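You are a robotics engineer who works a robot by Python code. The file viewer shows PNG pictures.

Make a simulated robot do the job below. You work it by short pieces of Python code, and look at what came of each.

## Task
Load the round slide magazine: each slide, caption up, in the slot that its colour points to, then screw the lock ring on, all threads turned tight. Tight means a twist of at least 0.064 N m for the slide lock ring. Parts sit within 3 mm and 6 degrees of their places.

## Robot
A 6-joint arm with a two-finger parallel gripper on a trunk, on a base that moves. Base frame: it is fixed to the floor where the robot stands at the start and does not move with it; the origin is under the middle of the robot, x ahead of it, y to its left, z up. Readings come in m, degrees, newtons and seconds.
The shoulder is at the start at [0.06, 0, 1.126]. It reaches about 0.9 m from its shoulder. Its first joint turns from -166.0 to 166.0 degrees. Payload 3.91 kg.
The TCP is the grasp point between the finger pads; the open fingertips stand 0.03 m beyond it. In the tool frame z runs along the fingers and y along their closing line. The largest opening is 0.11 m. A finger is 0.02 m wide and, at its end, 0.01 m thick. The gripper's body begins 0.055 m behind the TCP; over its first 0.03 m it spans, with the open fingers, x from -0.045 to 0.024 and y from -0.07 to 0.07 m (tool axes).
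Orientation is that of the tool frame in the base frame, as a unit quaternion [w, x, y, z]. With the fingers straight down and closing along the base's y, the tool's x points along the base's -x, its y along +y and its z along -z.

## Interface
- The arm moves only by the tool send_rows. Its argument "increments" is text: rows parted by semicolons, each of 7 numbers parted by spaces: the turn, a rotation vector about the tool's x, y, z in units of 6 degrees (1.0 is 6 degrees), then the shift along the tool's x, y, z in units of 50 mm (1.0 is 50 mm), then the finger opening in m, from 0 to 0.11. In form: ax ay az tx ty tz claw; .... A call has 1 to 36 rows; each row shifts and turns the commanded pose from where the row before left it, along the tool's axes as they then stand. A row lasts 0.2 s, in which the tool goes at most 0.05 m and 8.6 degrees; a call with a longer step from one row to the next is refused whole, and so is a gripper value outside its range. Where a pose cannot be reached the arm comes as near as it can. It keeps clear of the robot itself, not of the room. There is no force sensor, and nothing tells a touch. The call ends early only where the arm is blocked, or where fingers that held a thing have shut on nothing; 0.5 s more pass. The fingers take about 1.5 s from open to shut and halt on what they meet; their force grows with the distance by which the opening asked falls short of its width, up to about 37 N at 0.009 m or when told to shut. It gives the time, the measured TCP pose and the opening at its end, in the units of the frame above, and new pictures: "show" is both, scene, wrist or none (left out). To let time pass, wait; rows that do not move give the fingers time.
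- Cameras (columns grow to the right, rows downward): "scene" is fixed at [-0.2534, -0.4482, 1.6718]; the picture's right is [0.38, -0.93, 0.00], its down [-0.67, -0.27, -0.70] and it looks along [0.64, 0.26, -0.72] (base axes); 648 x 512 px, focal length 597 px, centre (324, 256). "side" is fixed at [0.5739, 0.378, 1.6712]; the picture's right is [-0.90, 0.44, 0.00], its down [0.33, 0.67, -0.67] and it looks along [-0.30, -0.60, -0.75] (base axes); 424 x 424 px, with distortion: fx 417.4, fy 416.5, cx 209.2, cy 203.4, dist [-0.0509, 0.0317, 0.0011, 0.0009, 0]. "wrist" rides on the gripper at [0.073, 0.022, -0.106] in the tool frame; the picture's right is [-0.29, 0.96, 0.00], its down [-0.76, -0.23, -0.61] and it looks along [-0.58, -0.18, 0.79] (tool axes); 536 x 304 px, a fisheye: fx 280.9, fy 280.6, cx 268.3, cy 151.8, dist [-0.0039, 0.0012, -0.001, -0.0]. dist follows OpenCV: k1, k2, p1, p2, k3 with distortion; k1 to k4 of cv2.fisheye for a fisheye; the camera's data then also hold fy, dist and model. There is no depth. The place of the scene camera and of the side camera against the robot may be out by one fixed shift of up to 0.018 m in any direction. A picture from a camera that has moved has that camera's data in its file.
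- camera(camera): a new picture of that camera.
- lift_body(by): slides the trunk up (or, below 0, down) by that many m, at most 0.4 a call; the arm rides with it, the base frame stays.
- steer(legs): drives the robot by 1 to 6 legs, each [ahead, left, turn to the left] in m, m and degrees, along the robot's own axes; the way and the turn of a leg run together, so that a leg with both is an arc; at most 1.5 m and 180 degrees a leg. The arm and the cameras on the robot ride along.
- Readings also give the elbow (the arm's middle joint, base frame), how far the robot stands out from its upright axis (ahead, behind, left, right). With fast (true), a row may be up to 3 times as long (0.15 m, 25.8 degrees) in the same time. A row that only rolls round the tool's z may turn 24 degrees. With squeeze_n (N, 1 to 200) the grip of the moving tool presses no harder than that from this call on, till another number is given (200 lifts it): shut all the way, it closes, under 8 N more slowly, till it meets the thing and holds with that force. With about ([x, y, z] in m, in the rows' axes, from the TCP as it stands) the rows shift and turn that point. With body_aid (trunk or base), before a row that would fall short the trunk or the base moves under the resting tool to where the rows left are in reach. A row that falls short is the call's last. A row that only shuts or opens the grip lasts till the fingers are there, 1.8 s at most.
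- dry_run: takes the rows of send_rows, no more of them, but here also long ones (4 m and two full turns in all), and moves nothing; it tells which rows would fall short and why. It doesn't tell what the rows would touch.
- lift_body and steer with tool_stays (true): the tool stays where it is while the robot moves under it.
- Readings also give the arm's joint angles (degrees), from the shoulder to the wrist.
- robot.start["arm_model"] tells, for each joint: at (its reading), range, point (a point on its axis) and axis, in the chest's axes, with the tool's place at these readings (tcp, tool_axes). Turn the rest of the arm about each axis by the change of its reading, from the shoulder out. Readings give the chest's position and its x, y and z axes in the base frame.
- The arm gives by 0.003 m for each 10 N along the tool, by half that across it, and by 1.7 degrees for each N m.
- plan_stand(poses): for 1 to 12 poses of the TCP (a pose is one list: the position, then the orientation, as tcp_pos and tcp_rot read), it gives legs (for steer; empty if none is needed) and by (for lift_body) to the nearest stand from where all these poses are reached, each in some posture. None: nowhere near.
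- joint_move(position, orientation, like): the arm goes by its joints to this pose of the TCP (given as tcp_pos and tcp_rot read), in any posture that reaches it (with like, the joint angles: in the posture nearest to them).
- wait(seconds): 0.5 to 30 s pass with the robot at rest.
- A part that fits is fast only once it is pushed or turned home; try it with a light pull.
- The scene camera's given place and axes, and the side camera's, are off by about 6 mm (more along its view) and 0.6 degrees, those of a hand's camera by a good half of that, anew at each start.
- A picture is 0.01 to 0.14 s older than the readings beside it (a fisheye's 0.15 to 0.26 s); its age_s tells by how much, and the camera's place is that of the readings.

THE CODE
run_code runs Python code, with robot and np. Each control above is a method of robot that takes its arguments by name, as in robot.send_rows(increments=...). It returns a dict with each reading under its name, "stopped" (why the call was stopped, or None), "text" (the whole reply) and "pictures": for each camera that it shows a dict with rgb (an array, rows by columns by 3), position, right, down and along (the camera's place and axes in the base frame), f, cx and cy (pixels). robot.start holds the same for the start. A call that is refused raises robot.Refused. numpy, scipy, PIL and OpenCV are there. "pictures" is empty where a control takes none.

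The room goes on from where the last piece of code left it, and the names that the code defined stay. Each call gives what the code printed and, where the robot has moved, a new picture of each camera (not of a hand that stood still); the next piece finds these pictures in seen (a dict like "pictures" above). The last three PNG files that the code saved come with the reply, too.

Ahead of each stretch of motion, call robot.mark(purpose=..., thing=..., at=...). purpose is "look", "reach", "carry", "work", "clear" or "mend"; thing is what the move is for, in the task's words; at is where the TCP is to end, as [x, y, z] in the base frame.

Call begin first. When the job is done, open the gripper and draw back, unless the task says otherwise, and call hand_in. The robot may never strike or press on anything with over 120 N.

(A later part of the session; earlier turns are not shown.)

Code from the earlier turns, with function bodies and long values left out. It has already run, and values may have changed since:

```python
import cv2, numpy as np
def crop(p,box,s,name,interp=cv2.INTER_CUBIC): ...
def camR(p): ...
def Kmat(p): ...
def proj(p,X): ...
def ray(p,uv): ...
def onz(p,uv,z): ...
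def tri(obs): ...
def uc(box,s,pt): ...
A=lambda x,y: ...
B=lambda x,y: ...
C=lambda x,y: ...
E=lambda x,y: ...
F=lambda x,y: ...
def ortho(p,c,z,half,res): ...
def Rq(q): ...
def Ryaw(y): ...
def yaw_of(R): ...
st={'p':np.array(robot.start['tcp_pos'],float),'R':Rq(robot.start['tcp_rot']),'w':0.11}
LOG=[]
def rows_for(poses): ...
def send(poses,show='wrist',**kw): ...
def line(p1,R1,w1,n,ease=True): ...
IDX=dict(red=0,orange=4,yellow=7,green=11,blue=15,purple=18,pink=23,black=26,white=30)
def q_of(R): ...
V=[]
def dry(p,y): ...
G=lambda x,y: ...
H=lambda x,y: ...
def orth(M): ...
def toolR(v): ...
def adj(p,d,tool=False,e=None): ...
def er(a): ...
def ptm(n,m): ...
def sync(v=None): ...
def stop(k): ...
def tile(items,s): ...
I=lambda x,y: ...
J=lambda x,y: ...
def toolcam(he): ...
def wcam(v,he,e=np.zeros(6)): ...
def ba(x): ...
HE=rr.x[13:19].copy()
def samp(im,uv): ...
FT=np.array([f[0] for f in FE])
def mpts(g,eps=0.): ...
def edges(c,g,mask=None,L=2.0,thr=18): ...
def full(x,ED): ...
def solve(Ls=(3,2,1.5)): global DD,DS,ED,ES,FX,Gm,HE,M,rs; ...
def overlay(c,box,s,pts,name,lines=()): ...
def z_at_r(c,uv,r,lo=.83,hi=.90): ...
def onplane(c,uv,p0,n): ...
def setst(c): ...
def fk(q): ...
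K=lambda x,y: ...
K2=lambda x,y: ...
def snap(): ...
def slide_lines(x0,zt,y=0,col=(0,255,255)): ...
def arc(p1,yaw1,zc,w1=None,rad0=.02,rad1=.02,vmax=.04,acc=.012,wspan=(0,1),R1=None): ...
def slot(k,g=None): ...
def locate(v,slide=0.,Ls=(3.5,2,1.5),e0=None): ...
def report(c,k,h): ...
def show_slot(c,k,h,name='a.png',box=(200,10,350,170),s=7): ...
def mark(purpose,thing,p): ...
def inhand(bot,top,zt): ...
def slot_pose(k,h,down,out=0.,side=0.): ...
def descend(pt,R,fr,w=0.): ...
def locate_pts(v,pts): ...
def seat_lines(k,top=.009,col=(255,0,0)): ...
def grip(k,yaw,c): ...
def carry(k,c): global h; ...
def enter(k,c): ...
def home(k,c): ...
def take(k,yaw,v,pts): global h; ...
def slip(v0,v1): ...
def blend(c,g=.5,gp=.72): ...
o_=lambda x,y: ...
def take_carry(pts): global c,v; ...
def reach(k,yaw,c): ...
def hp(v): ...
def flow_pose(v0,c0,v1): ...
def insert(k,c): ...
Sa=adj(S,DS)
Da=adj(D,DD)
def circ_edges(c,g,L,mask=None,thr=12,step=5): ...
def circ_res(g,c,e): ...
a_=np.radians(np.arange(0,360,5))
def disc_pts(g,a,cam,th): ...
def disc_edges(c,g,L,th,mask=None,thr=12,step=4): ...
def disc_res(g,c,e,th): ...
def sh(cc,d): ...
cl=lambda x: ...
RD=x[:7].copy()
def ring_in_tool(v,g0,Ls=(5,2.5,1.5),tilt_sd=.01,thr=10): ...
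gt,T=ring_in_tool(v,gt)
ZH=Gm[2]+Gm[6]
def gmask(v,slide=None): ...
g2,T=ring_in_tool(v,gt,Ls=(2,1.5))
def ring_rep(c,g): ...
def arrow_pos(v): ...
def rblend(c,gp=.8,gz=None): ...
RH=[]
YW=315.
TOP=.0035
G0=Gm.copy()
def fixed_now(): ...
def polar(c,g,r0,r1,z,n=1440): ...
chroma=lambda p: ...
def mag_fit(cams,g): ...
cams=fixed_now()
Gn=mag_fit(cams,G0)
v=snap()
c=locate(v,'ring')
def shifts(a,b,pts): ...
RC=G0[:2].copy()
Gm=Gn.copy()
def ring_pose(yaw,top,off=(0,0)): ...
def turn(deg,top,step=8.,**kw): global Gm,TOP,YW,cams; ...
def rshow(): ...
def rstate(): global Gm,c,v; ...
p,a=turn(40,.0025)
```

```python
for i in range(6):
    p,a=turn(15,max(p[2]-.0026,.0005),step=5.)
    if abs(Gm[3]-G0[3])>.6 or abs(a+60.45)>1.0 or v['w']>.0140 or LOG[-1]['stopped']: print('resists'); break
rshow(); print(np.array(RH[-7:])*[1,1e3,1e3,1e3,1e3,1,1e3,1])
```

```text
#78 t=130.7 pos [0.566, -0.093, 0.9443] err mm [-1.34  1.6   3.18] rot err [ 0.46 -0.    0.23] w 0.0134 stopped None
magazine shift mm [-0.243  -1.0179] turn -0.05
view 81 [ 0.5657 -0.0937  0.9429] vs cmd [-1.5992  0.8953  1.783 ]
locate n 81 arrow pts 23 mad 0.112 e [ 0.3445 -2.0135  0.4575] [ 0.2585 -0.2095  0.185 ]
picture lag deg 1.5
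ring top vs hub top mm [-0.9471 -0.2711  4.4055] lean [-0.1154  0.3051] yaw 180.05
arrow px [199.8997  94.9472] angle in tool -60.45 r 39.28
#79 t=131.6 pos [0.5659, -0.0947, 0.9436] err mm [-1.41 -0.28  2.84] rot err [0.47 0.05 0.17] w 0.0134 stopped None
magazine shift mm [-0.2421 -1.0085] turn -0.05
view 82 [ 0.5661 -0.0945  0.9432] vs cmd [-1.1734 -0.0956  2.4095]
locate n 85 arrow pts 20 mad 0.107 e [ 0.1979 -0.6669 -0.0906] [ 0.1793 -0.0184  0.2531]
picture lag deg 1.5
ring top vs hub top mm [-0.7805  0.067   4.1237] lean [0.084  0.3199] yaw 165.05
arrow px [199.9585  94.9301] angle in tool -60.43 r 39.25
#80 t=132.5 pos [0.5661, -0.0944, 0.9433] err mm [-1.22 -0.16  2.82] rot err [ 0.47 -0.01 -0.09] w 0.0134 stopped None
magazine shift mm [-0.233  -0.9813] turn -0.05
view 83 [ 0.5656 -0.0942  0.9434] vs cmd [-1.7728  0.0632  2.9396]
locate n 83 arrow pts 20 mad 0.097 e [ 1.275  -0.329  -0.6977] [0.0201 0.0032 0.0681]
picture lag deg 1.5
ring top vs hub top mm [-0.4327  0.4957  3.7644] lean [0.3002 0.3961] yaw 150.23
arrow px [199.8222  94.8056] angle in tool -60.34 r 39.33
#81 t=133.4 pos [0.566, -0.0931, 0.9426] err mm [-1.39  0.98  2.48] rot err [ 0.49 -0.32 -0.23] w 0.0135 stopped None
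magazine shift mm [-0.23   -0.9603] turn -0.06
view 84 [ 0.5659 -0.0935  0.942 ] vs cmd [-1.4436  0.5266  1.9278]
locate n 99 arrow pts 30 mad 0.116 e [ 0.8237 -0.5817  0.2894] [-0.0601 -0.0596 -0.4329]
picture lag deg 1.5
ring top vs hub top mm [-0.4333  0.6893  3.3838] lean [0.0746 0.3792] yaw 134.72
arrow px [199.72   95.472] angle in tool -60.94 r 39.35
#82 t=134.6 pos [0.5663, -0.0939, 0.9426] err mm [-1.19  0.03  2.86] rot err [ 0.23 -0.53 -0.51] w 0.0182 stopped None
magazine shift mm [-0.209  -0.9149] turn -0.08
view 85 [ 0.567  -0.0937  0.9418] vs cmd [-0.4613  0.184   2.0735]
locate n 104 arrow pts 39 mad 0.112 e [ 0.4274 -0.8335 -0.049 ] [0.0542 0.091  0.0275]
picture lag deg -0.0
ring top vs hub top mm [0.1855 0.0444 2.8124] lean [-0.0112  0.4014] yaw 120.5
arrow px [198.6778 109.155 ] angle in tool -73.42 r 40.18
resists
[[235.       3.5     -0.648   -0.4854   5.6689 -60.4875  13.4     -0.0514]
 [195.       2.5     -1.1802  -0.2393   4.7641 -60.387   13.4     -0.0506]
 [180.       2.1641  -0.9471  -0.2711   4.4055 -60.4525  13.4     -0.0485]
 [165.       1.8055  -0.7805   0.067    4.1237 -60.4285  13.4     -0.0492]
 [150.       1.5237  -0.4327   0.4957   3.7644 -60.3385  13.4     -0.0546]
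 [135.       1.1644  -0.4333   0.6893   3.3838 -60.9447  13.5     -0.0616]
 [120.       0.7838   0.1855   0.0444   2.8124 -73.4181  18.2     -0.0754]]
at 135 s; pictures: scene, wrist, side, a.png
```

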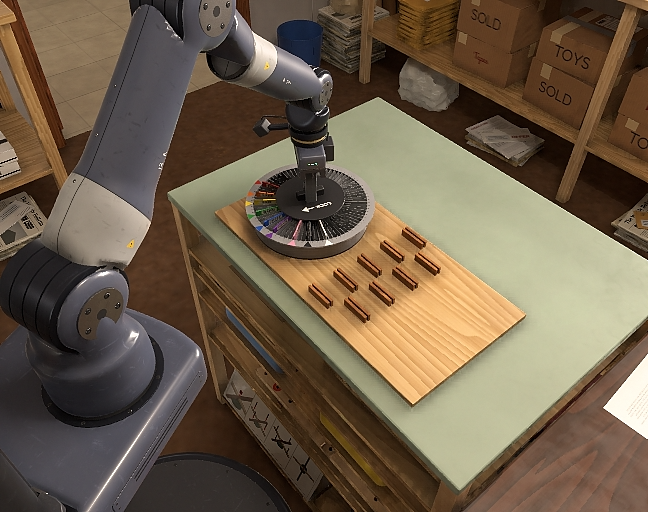

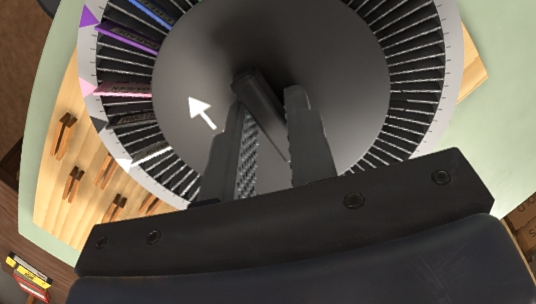

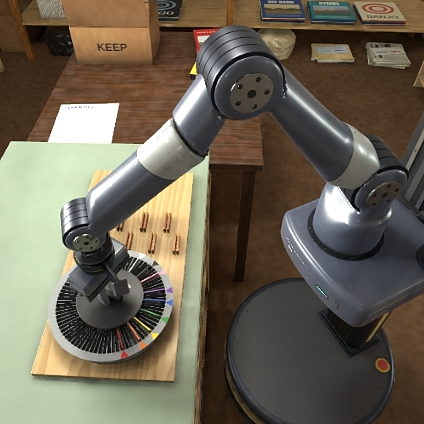

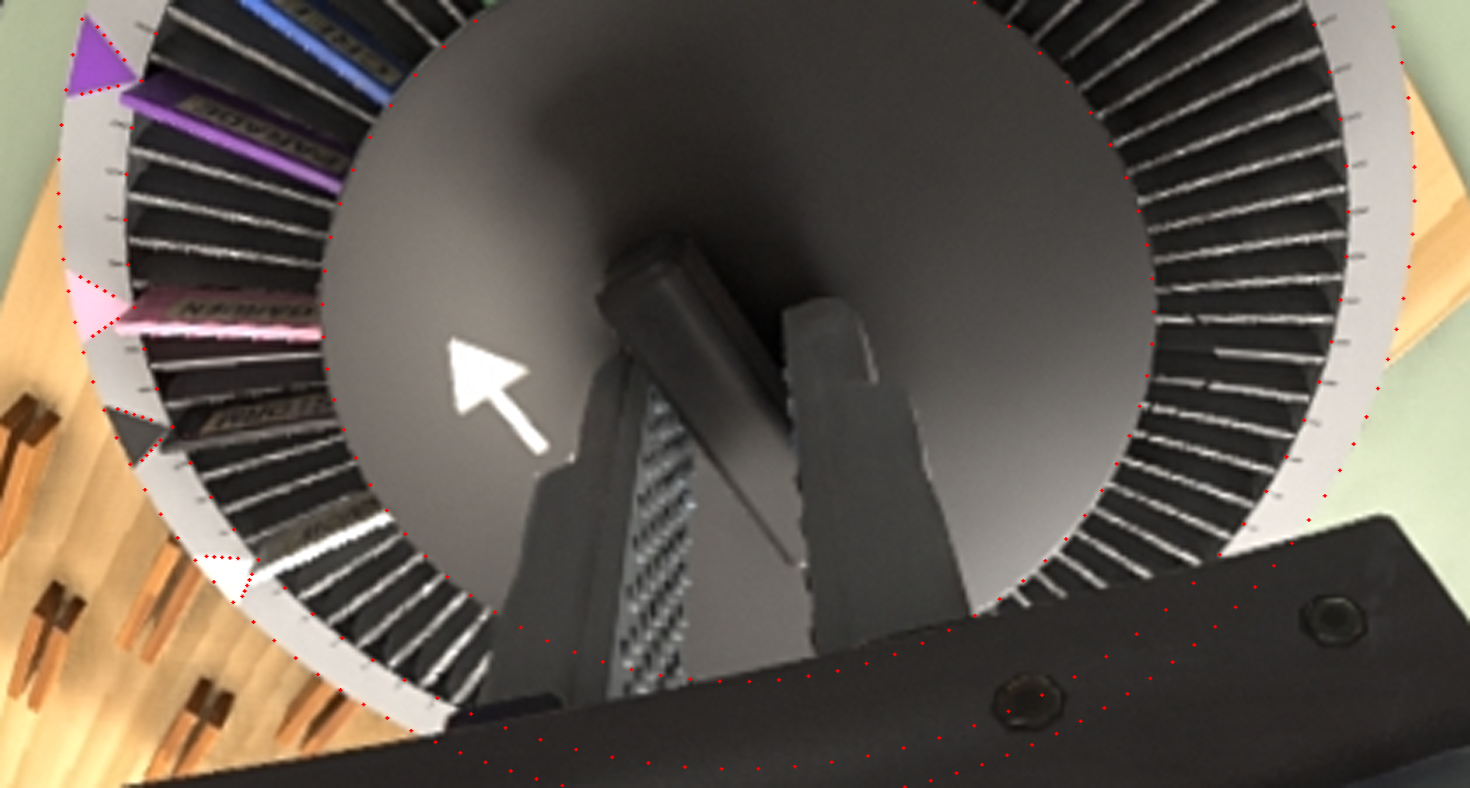

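```python
pre=cams; ring_yaw=yaw_of(c['Rt'])-(a+60.45); print('ring yaw',ring_yaw)
p0=st['p'].copy(); R=st['R']; up=lambda dz,dx=0:p0+np.array([dx,0,dz])
mark('clear','slide lock ring',up(.115,-.03))
r=send([(up(.002),R,.026),(up(.004),R,.036),(up(.012),R,.046),(up(.032),R,.056),(up(.06,-.004),R,.06),(up(.088,-.014),R,.06),(up(.107,-.025),R,.06),(up(.115,-.03),R,.06)],show=None,squeeze_n=200)
v=snap(); cams=fixed_now(); Gm=mag_fit(cams,Gm)
def aworld(cc):
    P_=np.r_[Gm[:2],ZH+.0033]+er(ring_yaw+60.45)*.0393; return P_
gr=np.r_[Gm[:2],ZH+.0033,RD[3],0,0]; SEAT=sum([seat_lines(kk,.008,(0,255,255)) for kk in IDX],[])
pts=lambda cc:np.vstack([disc_pts(gr,a_,cc,0),aworld(cc)])
_=overlay(cams[0],(240,150,380,265),9,pts(cams[0]),'a.png')
_=overlay(cams[1],(45,240,185,370),8,pts(cams[1]),'b.png')
crop(v,(130,0,410,160),5,'c.png')
```

```text
ring yaw 133.46955279299448
#83 t=136.7 pos [0.5372, -0.0903, 1.0549] err mm [-0.29  3.63  0.16] rot err [ 0.38 -0.48  0.1 ] w 0.0604 stopped None
view 86 [ 0.5376 -0.0914  1.0551] vs cmd [0.1136 2.5545 0.3495]
magazine shift mm [-0.1781 -0.8964] turn -0.08
at 137 s; pictures: scene, wrist, side, a.png, b.png, c.png
```

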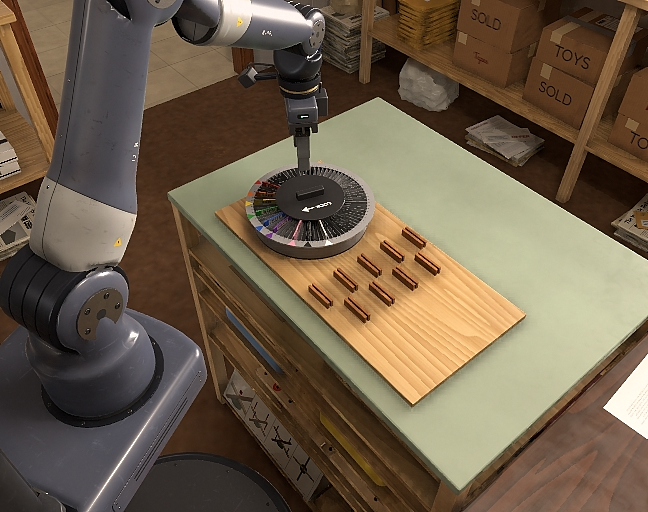

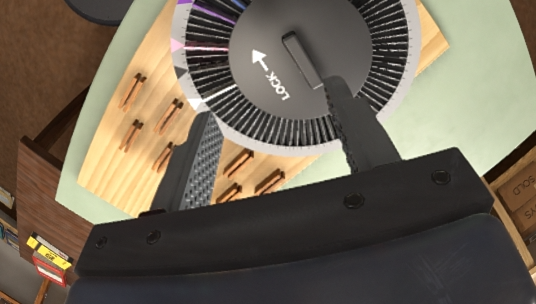

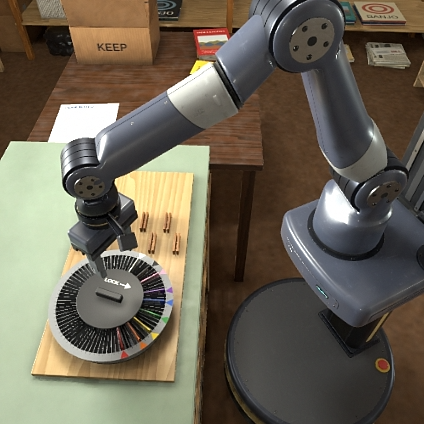

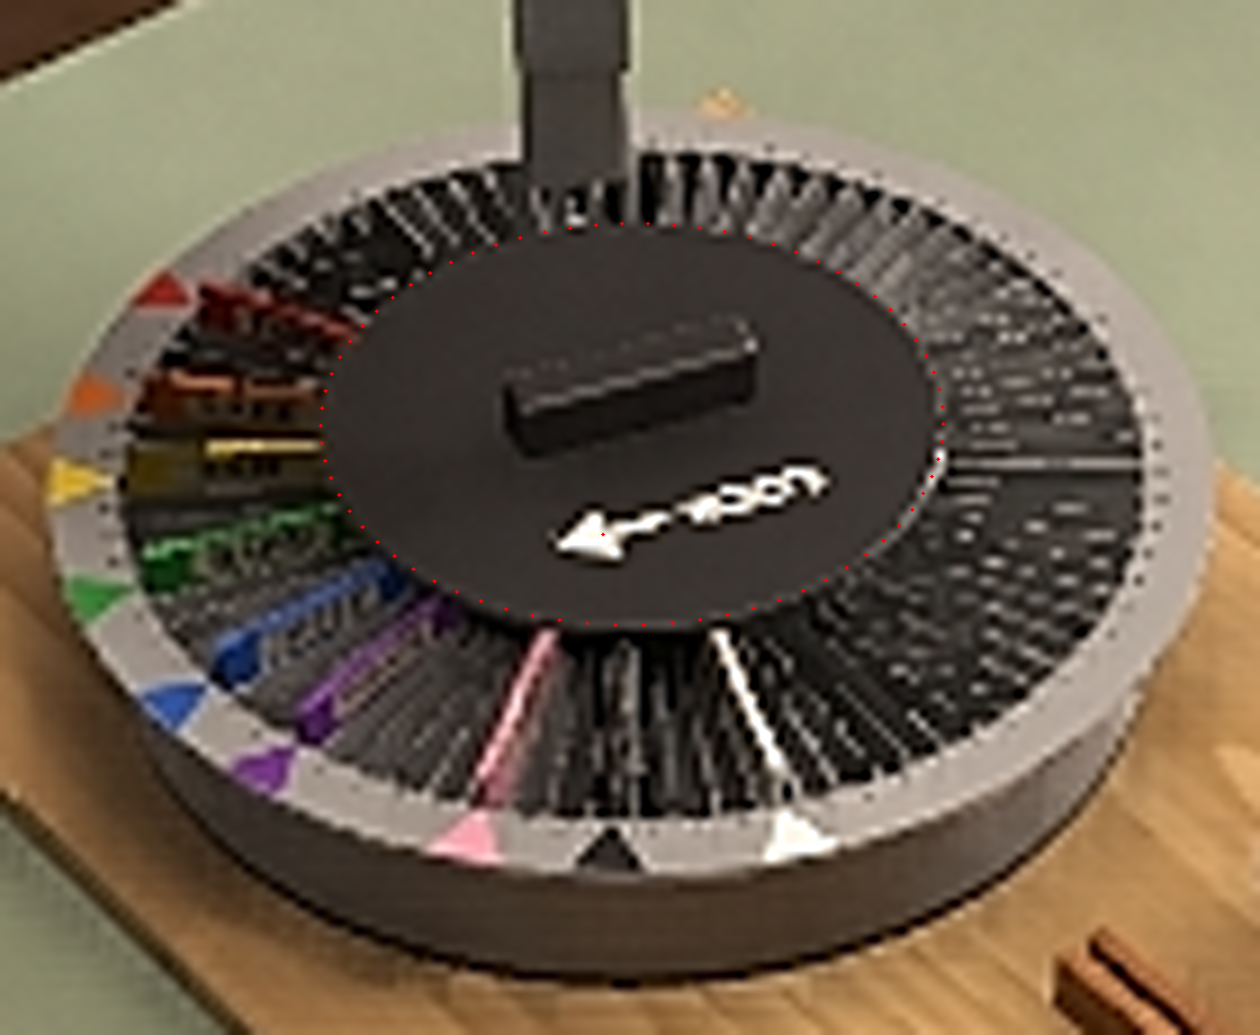

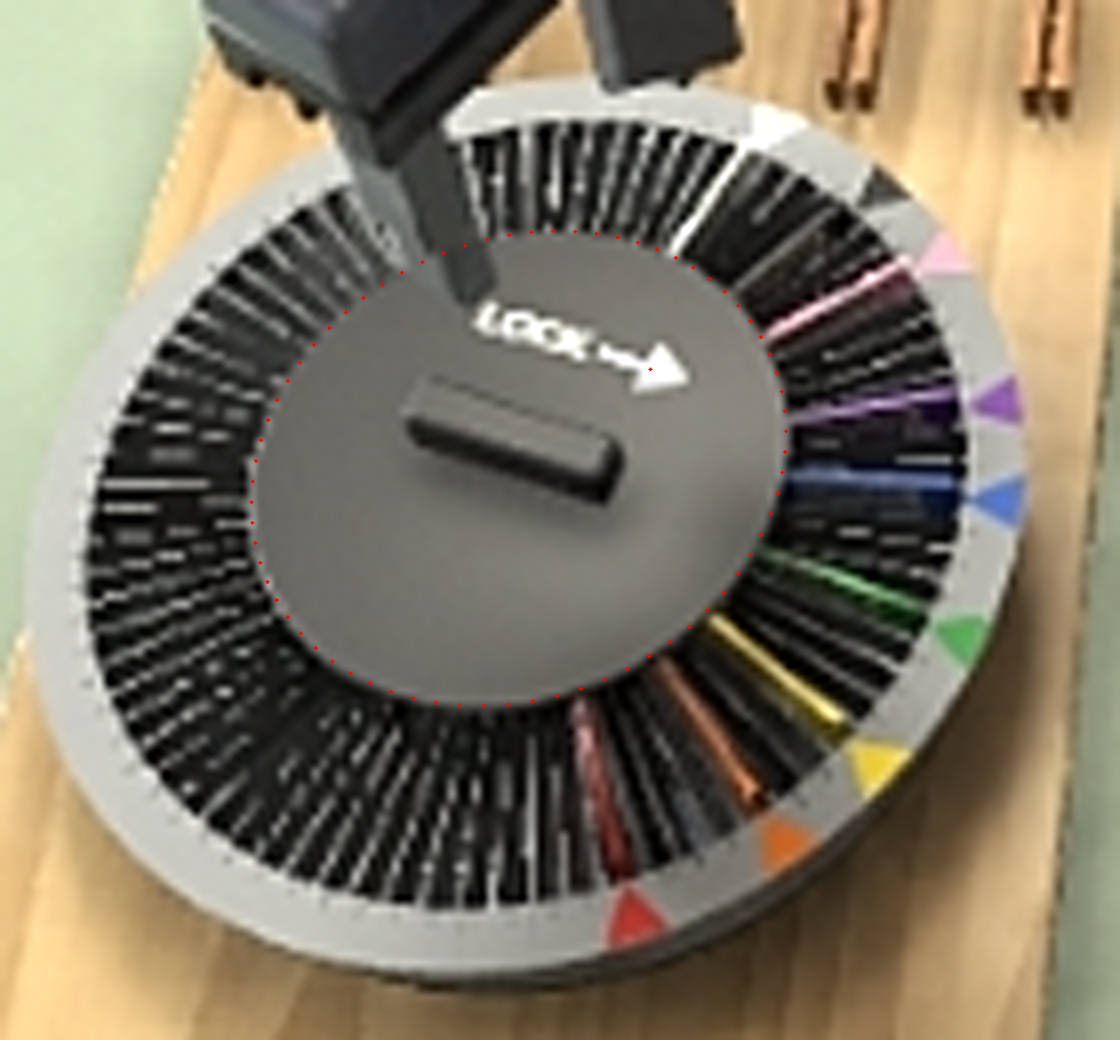

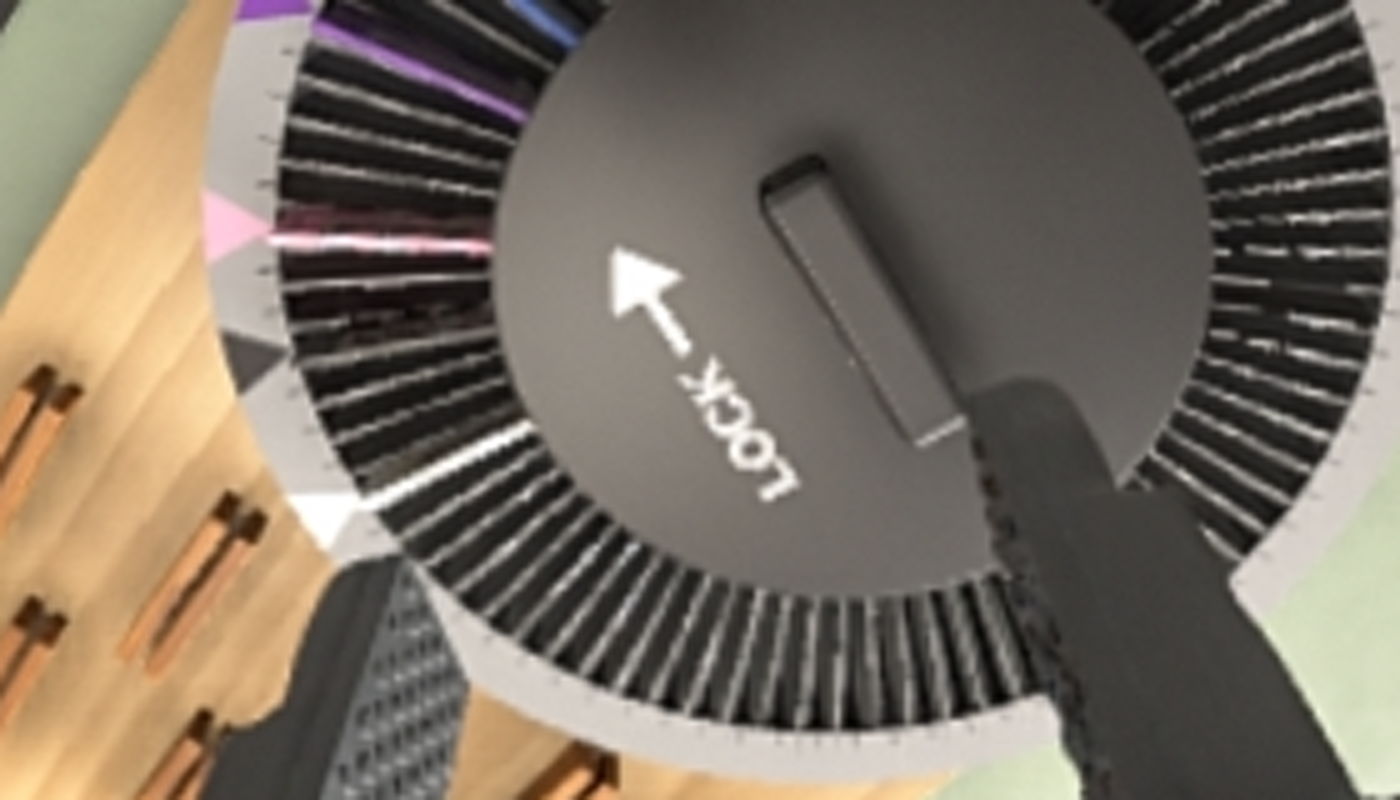

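Request:
hand_in()

```text
Handed in.
```

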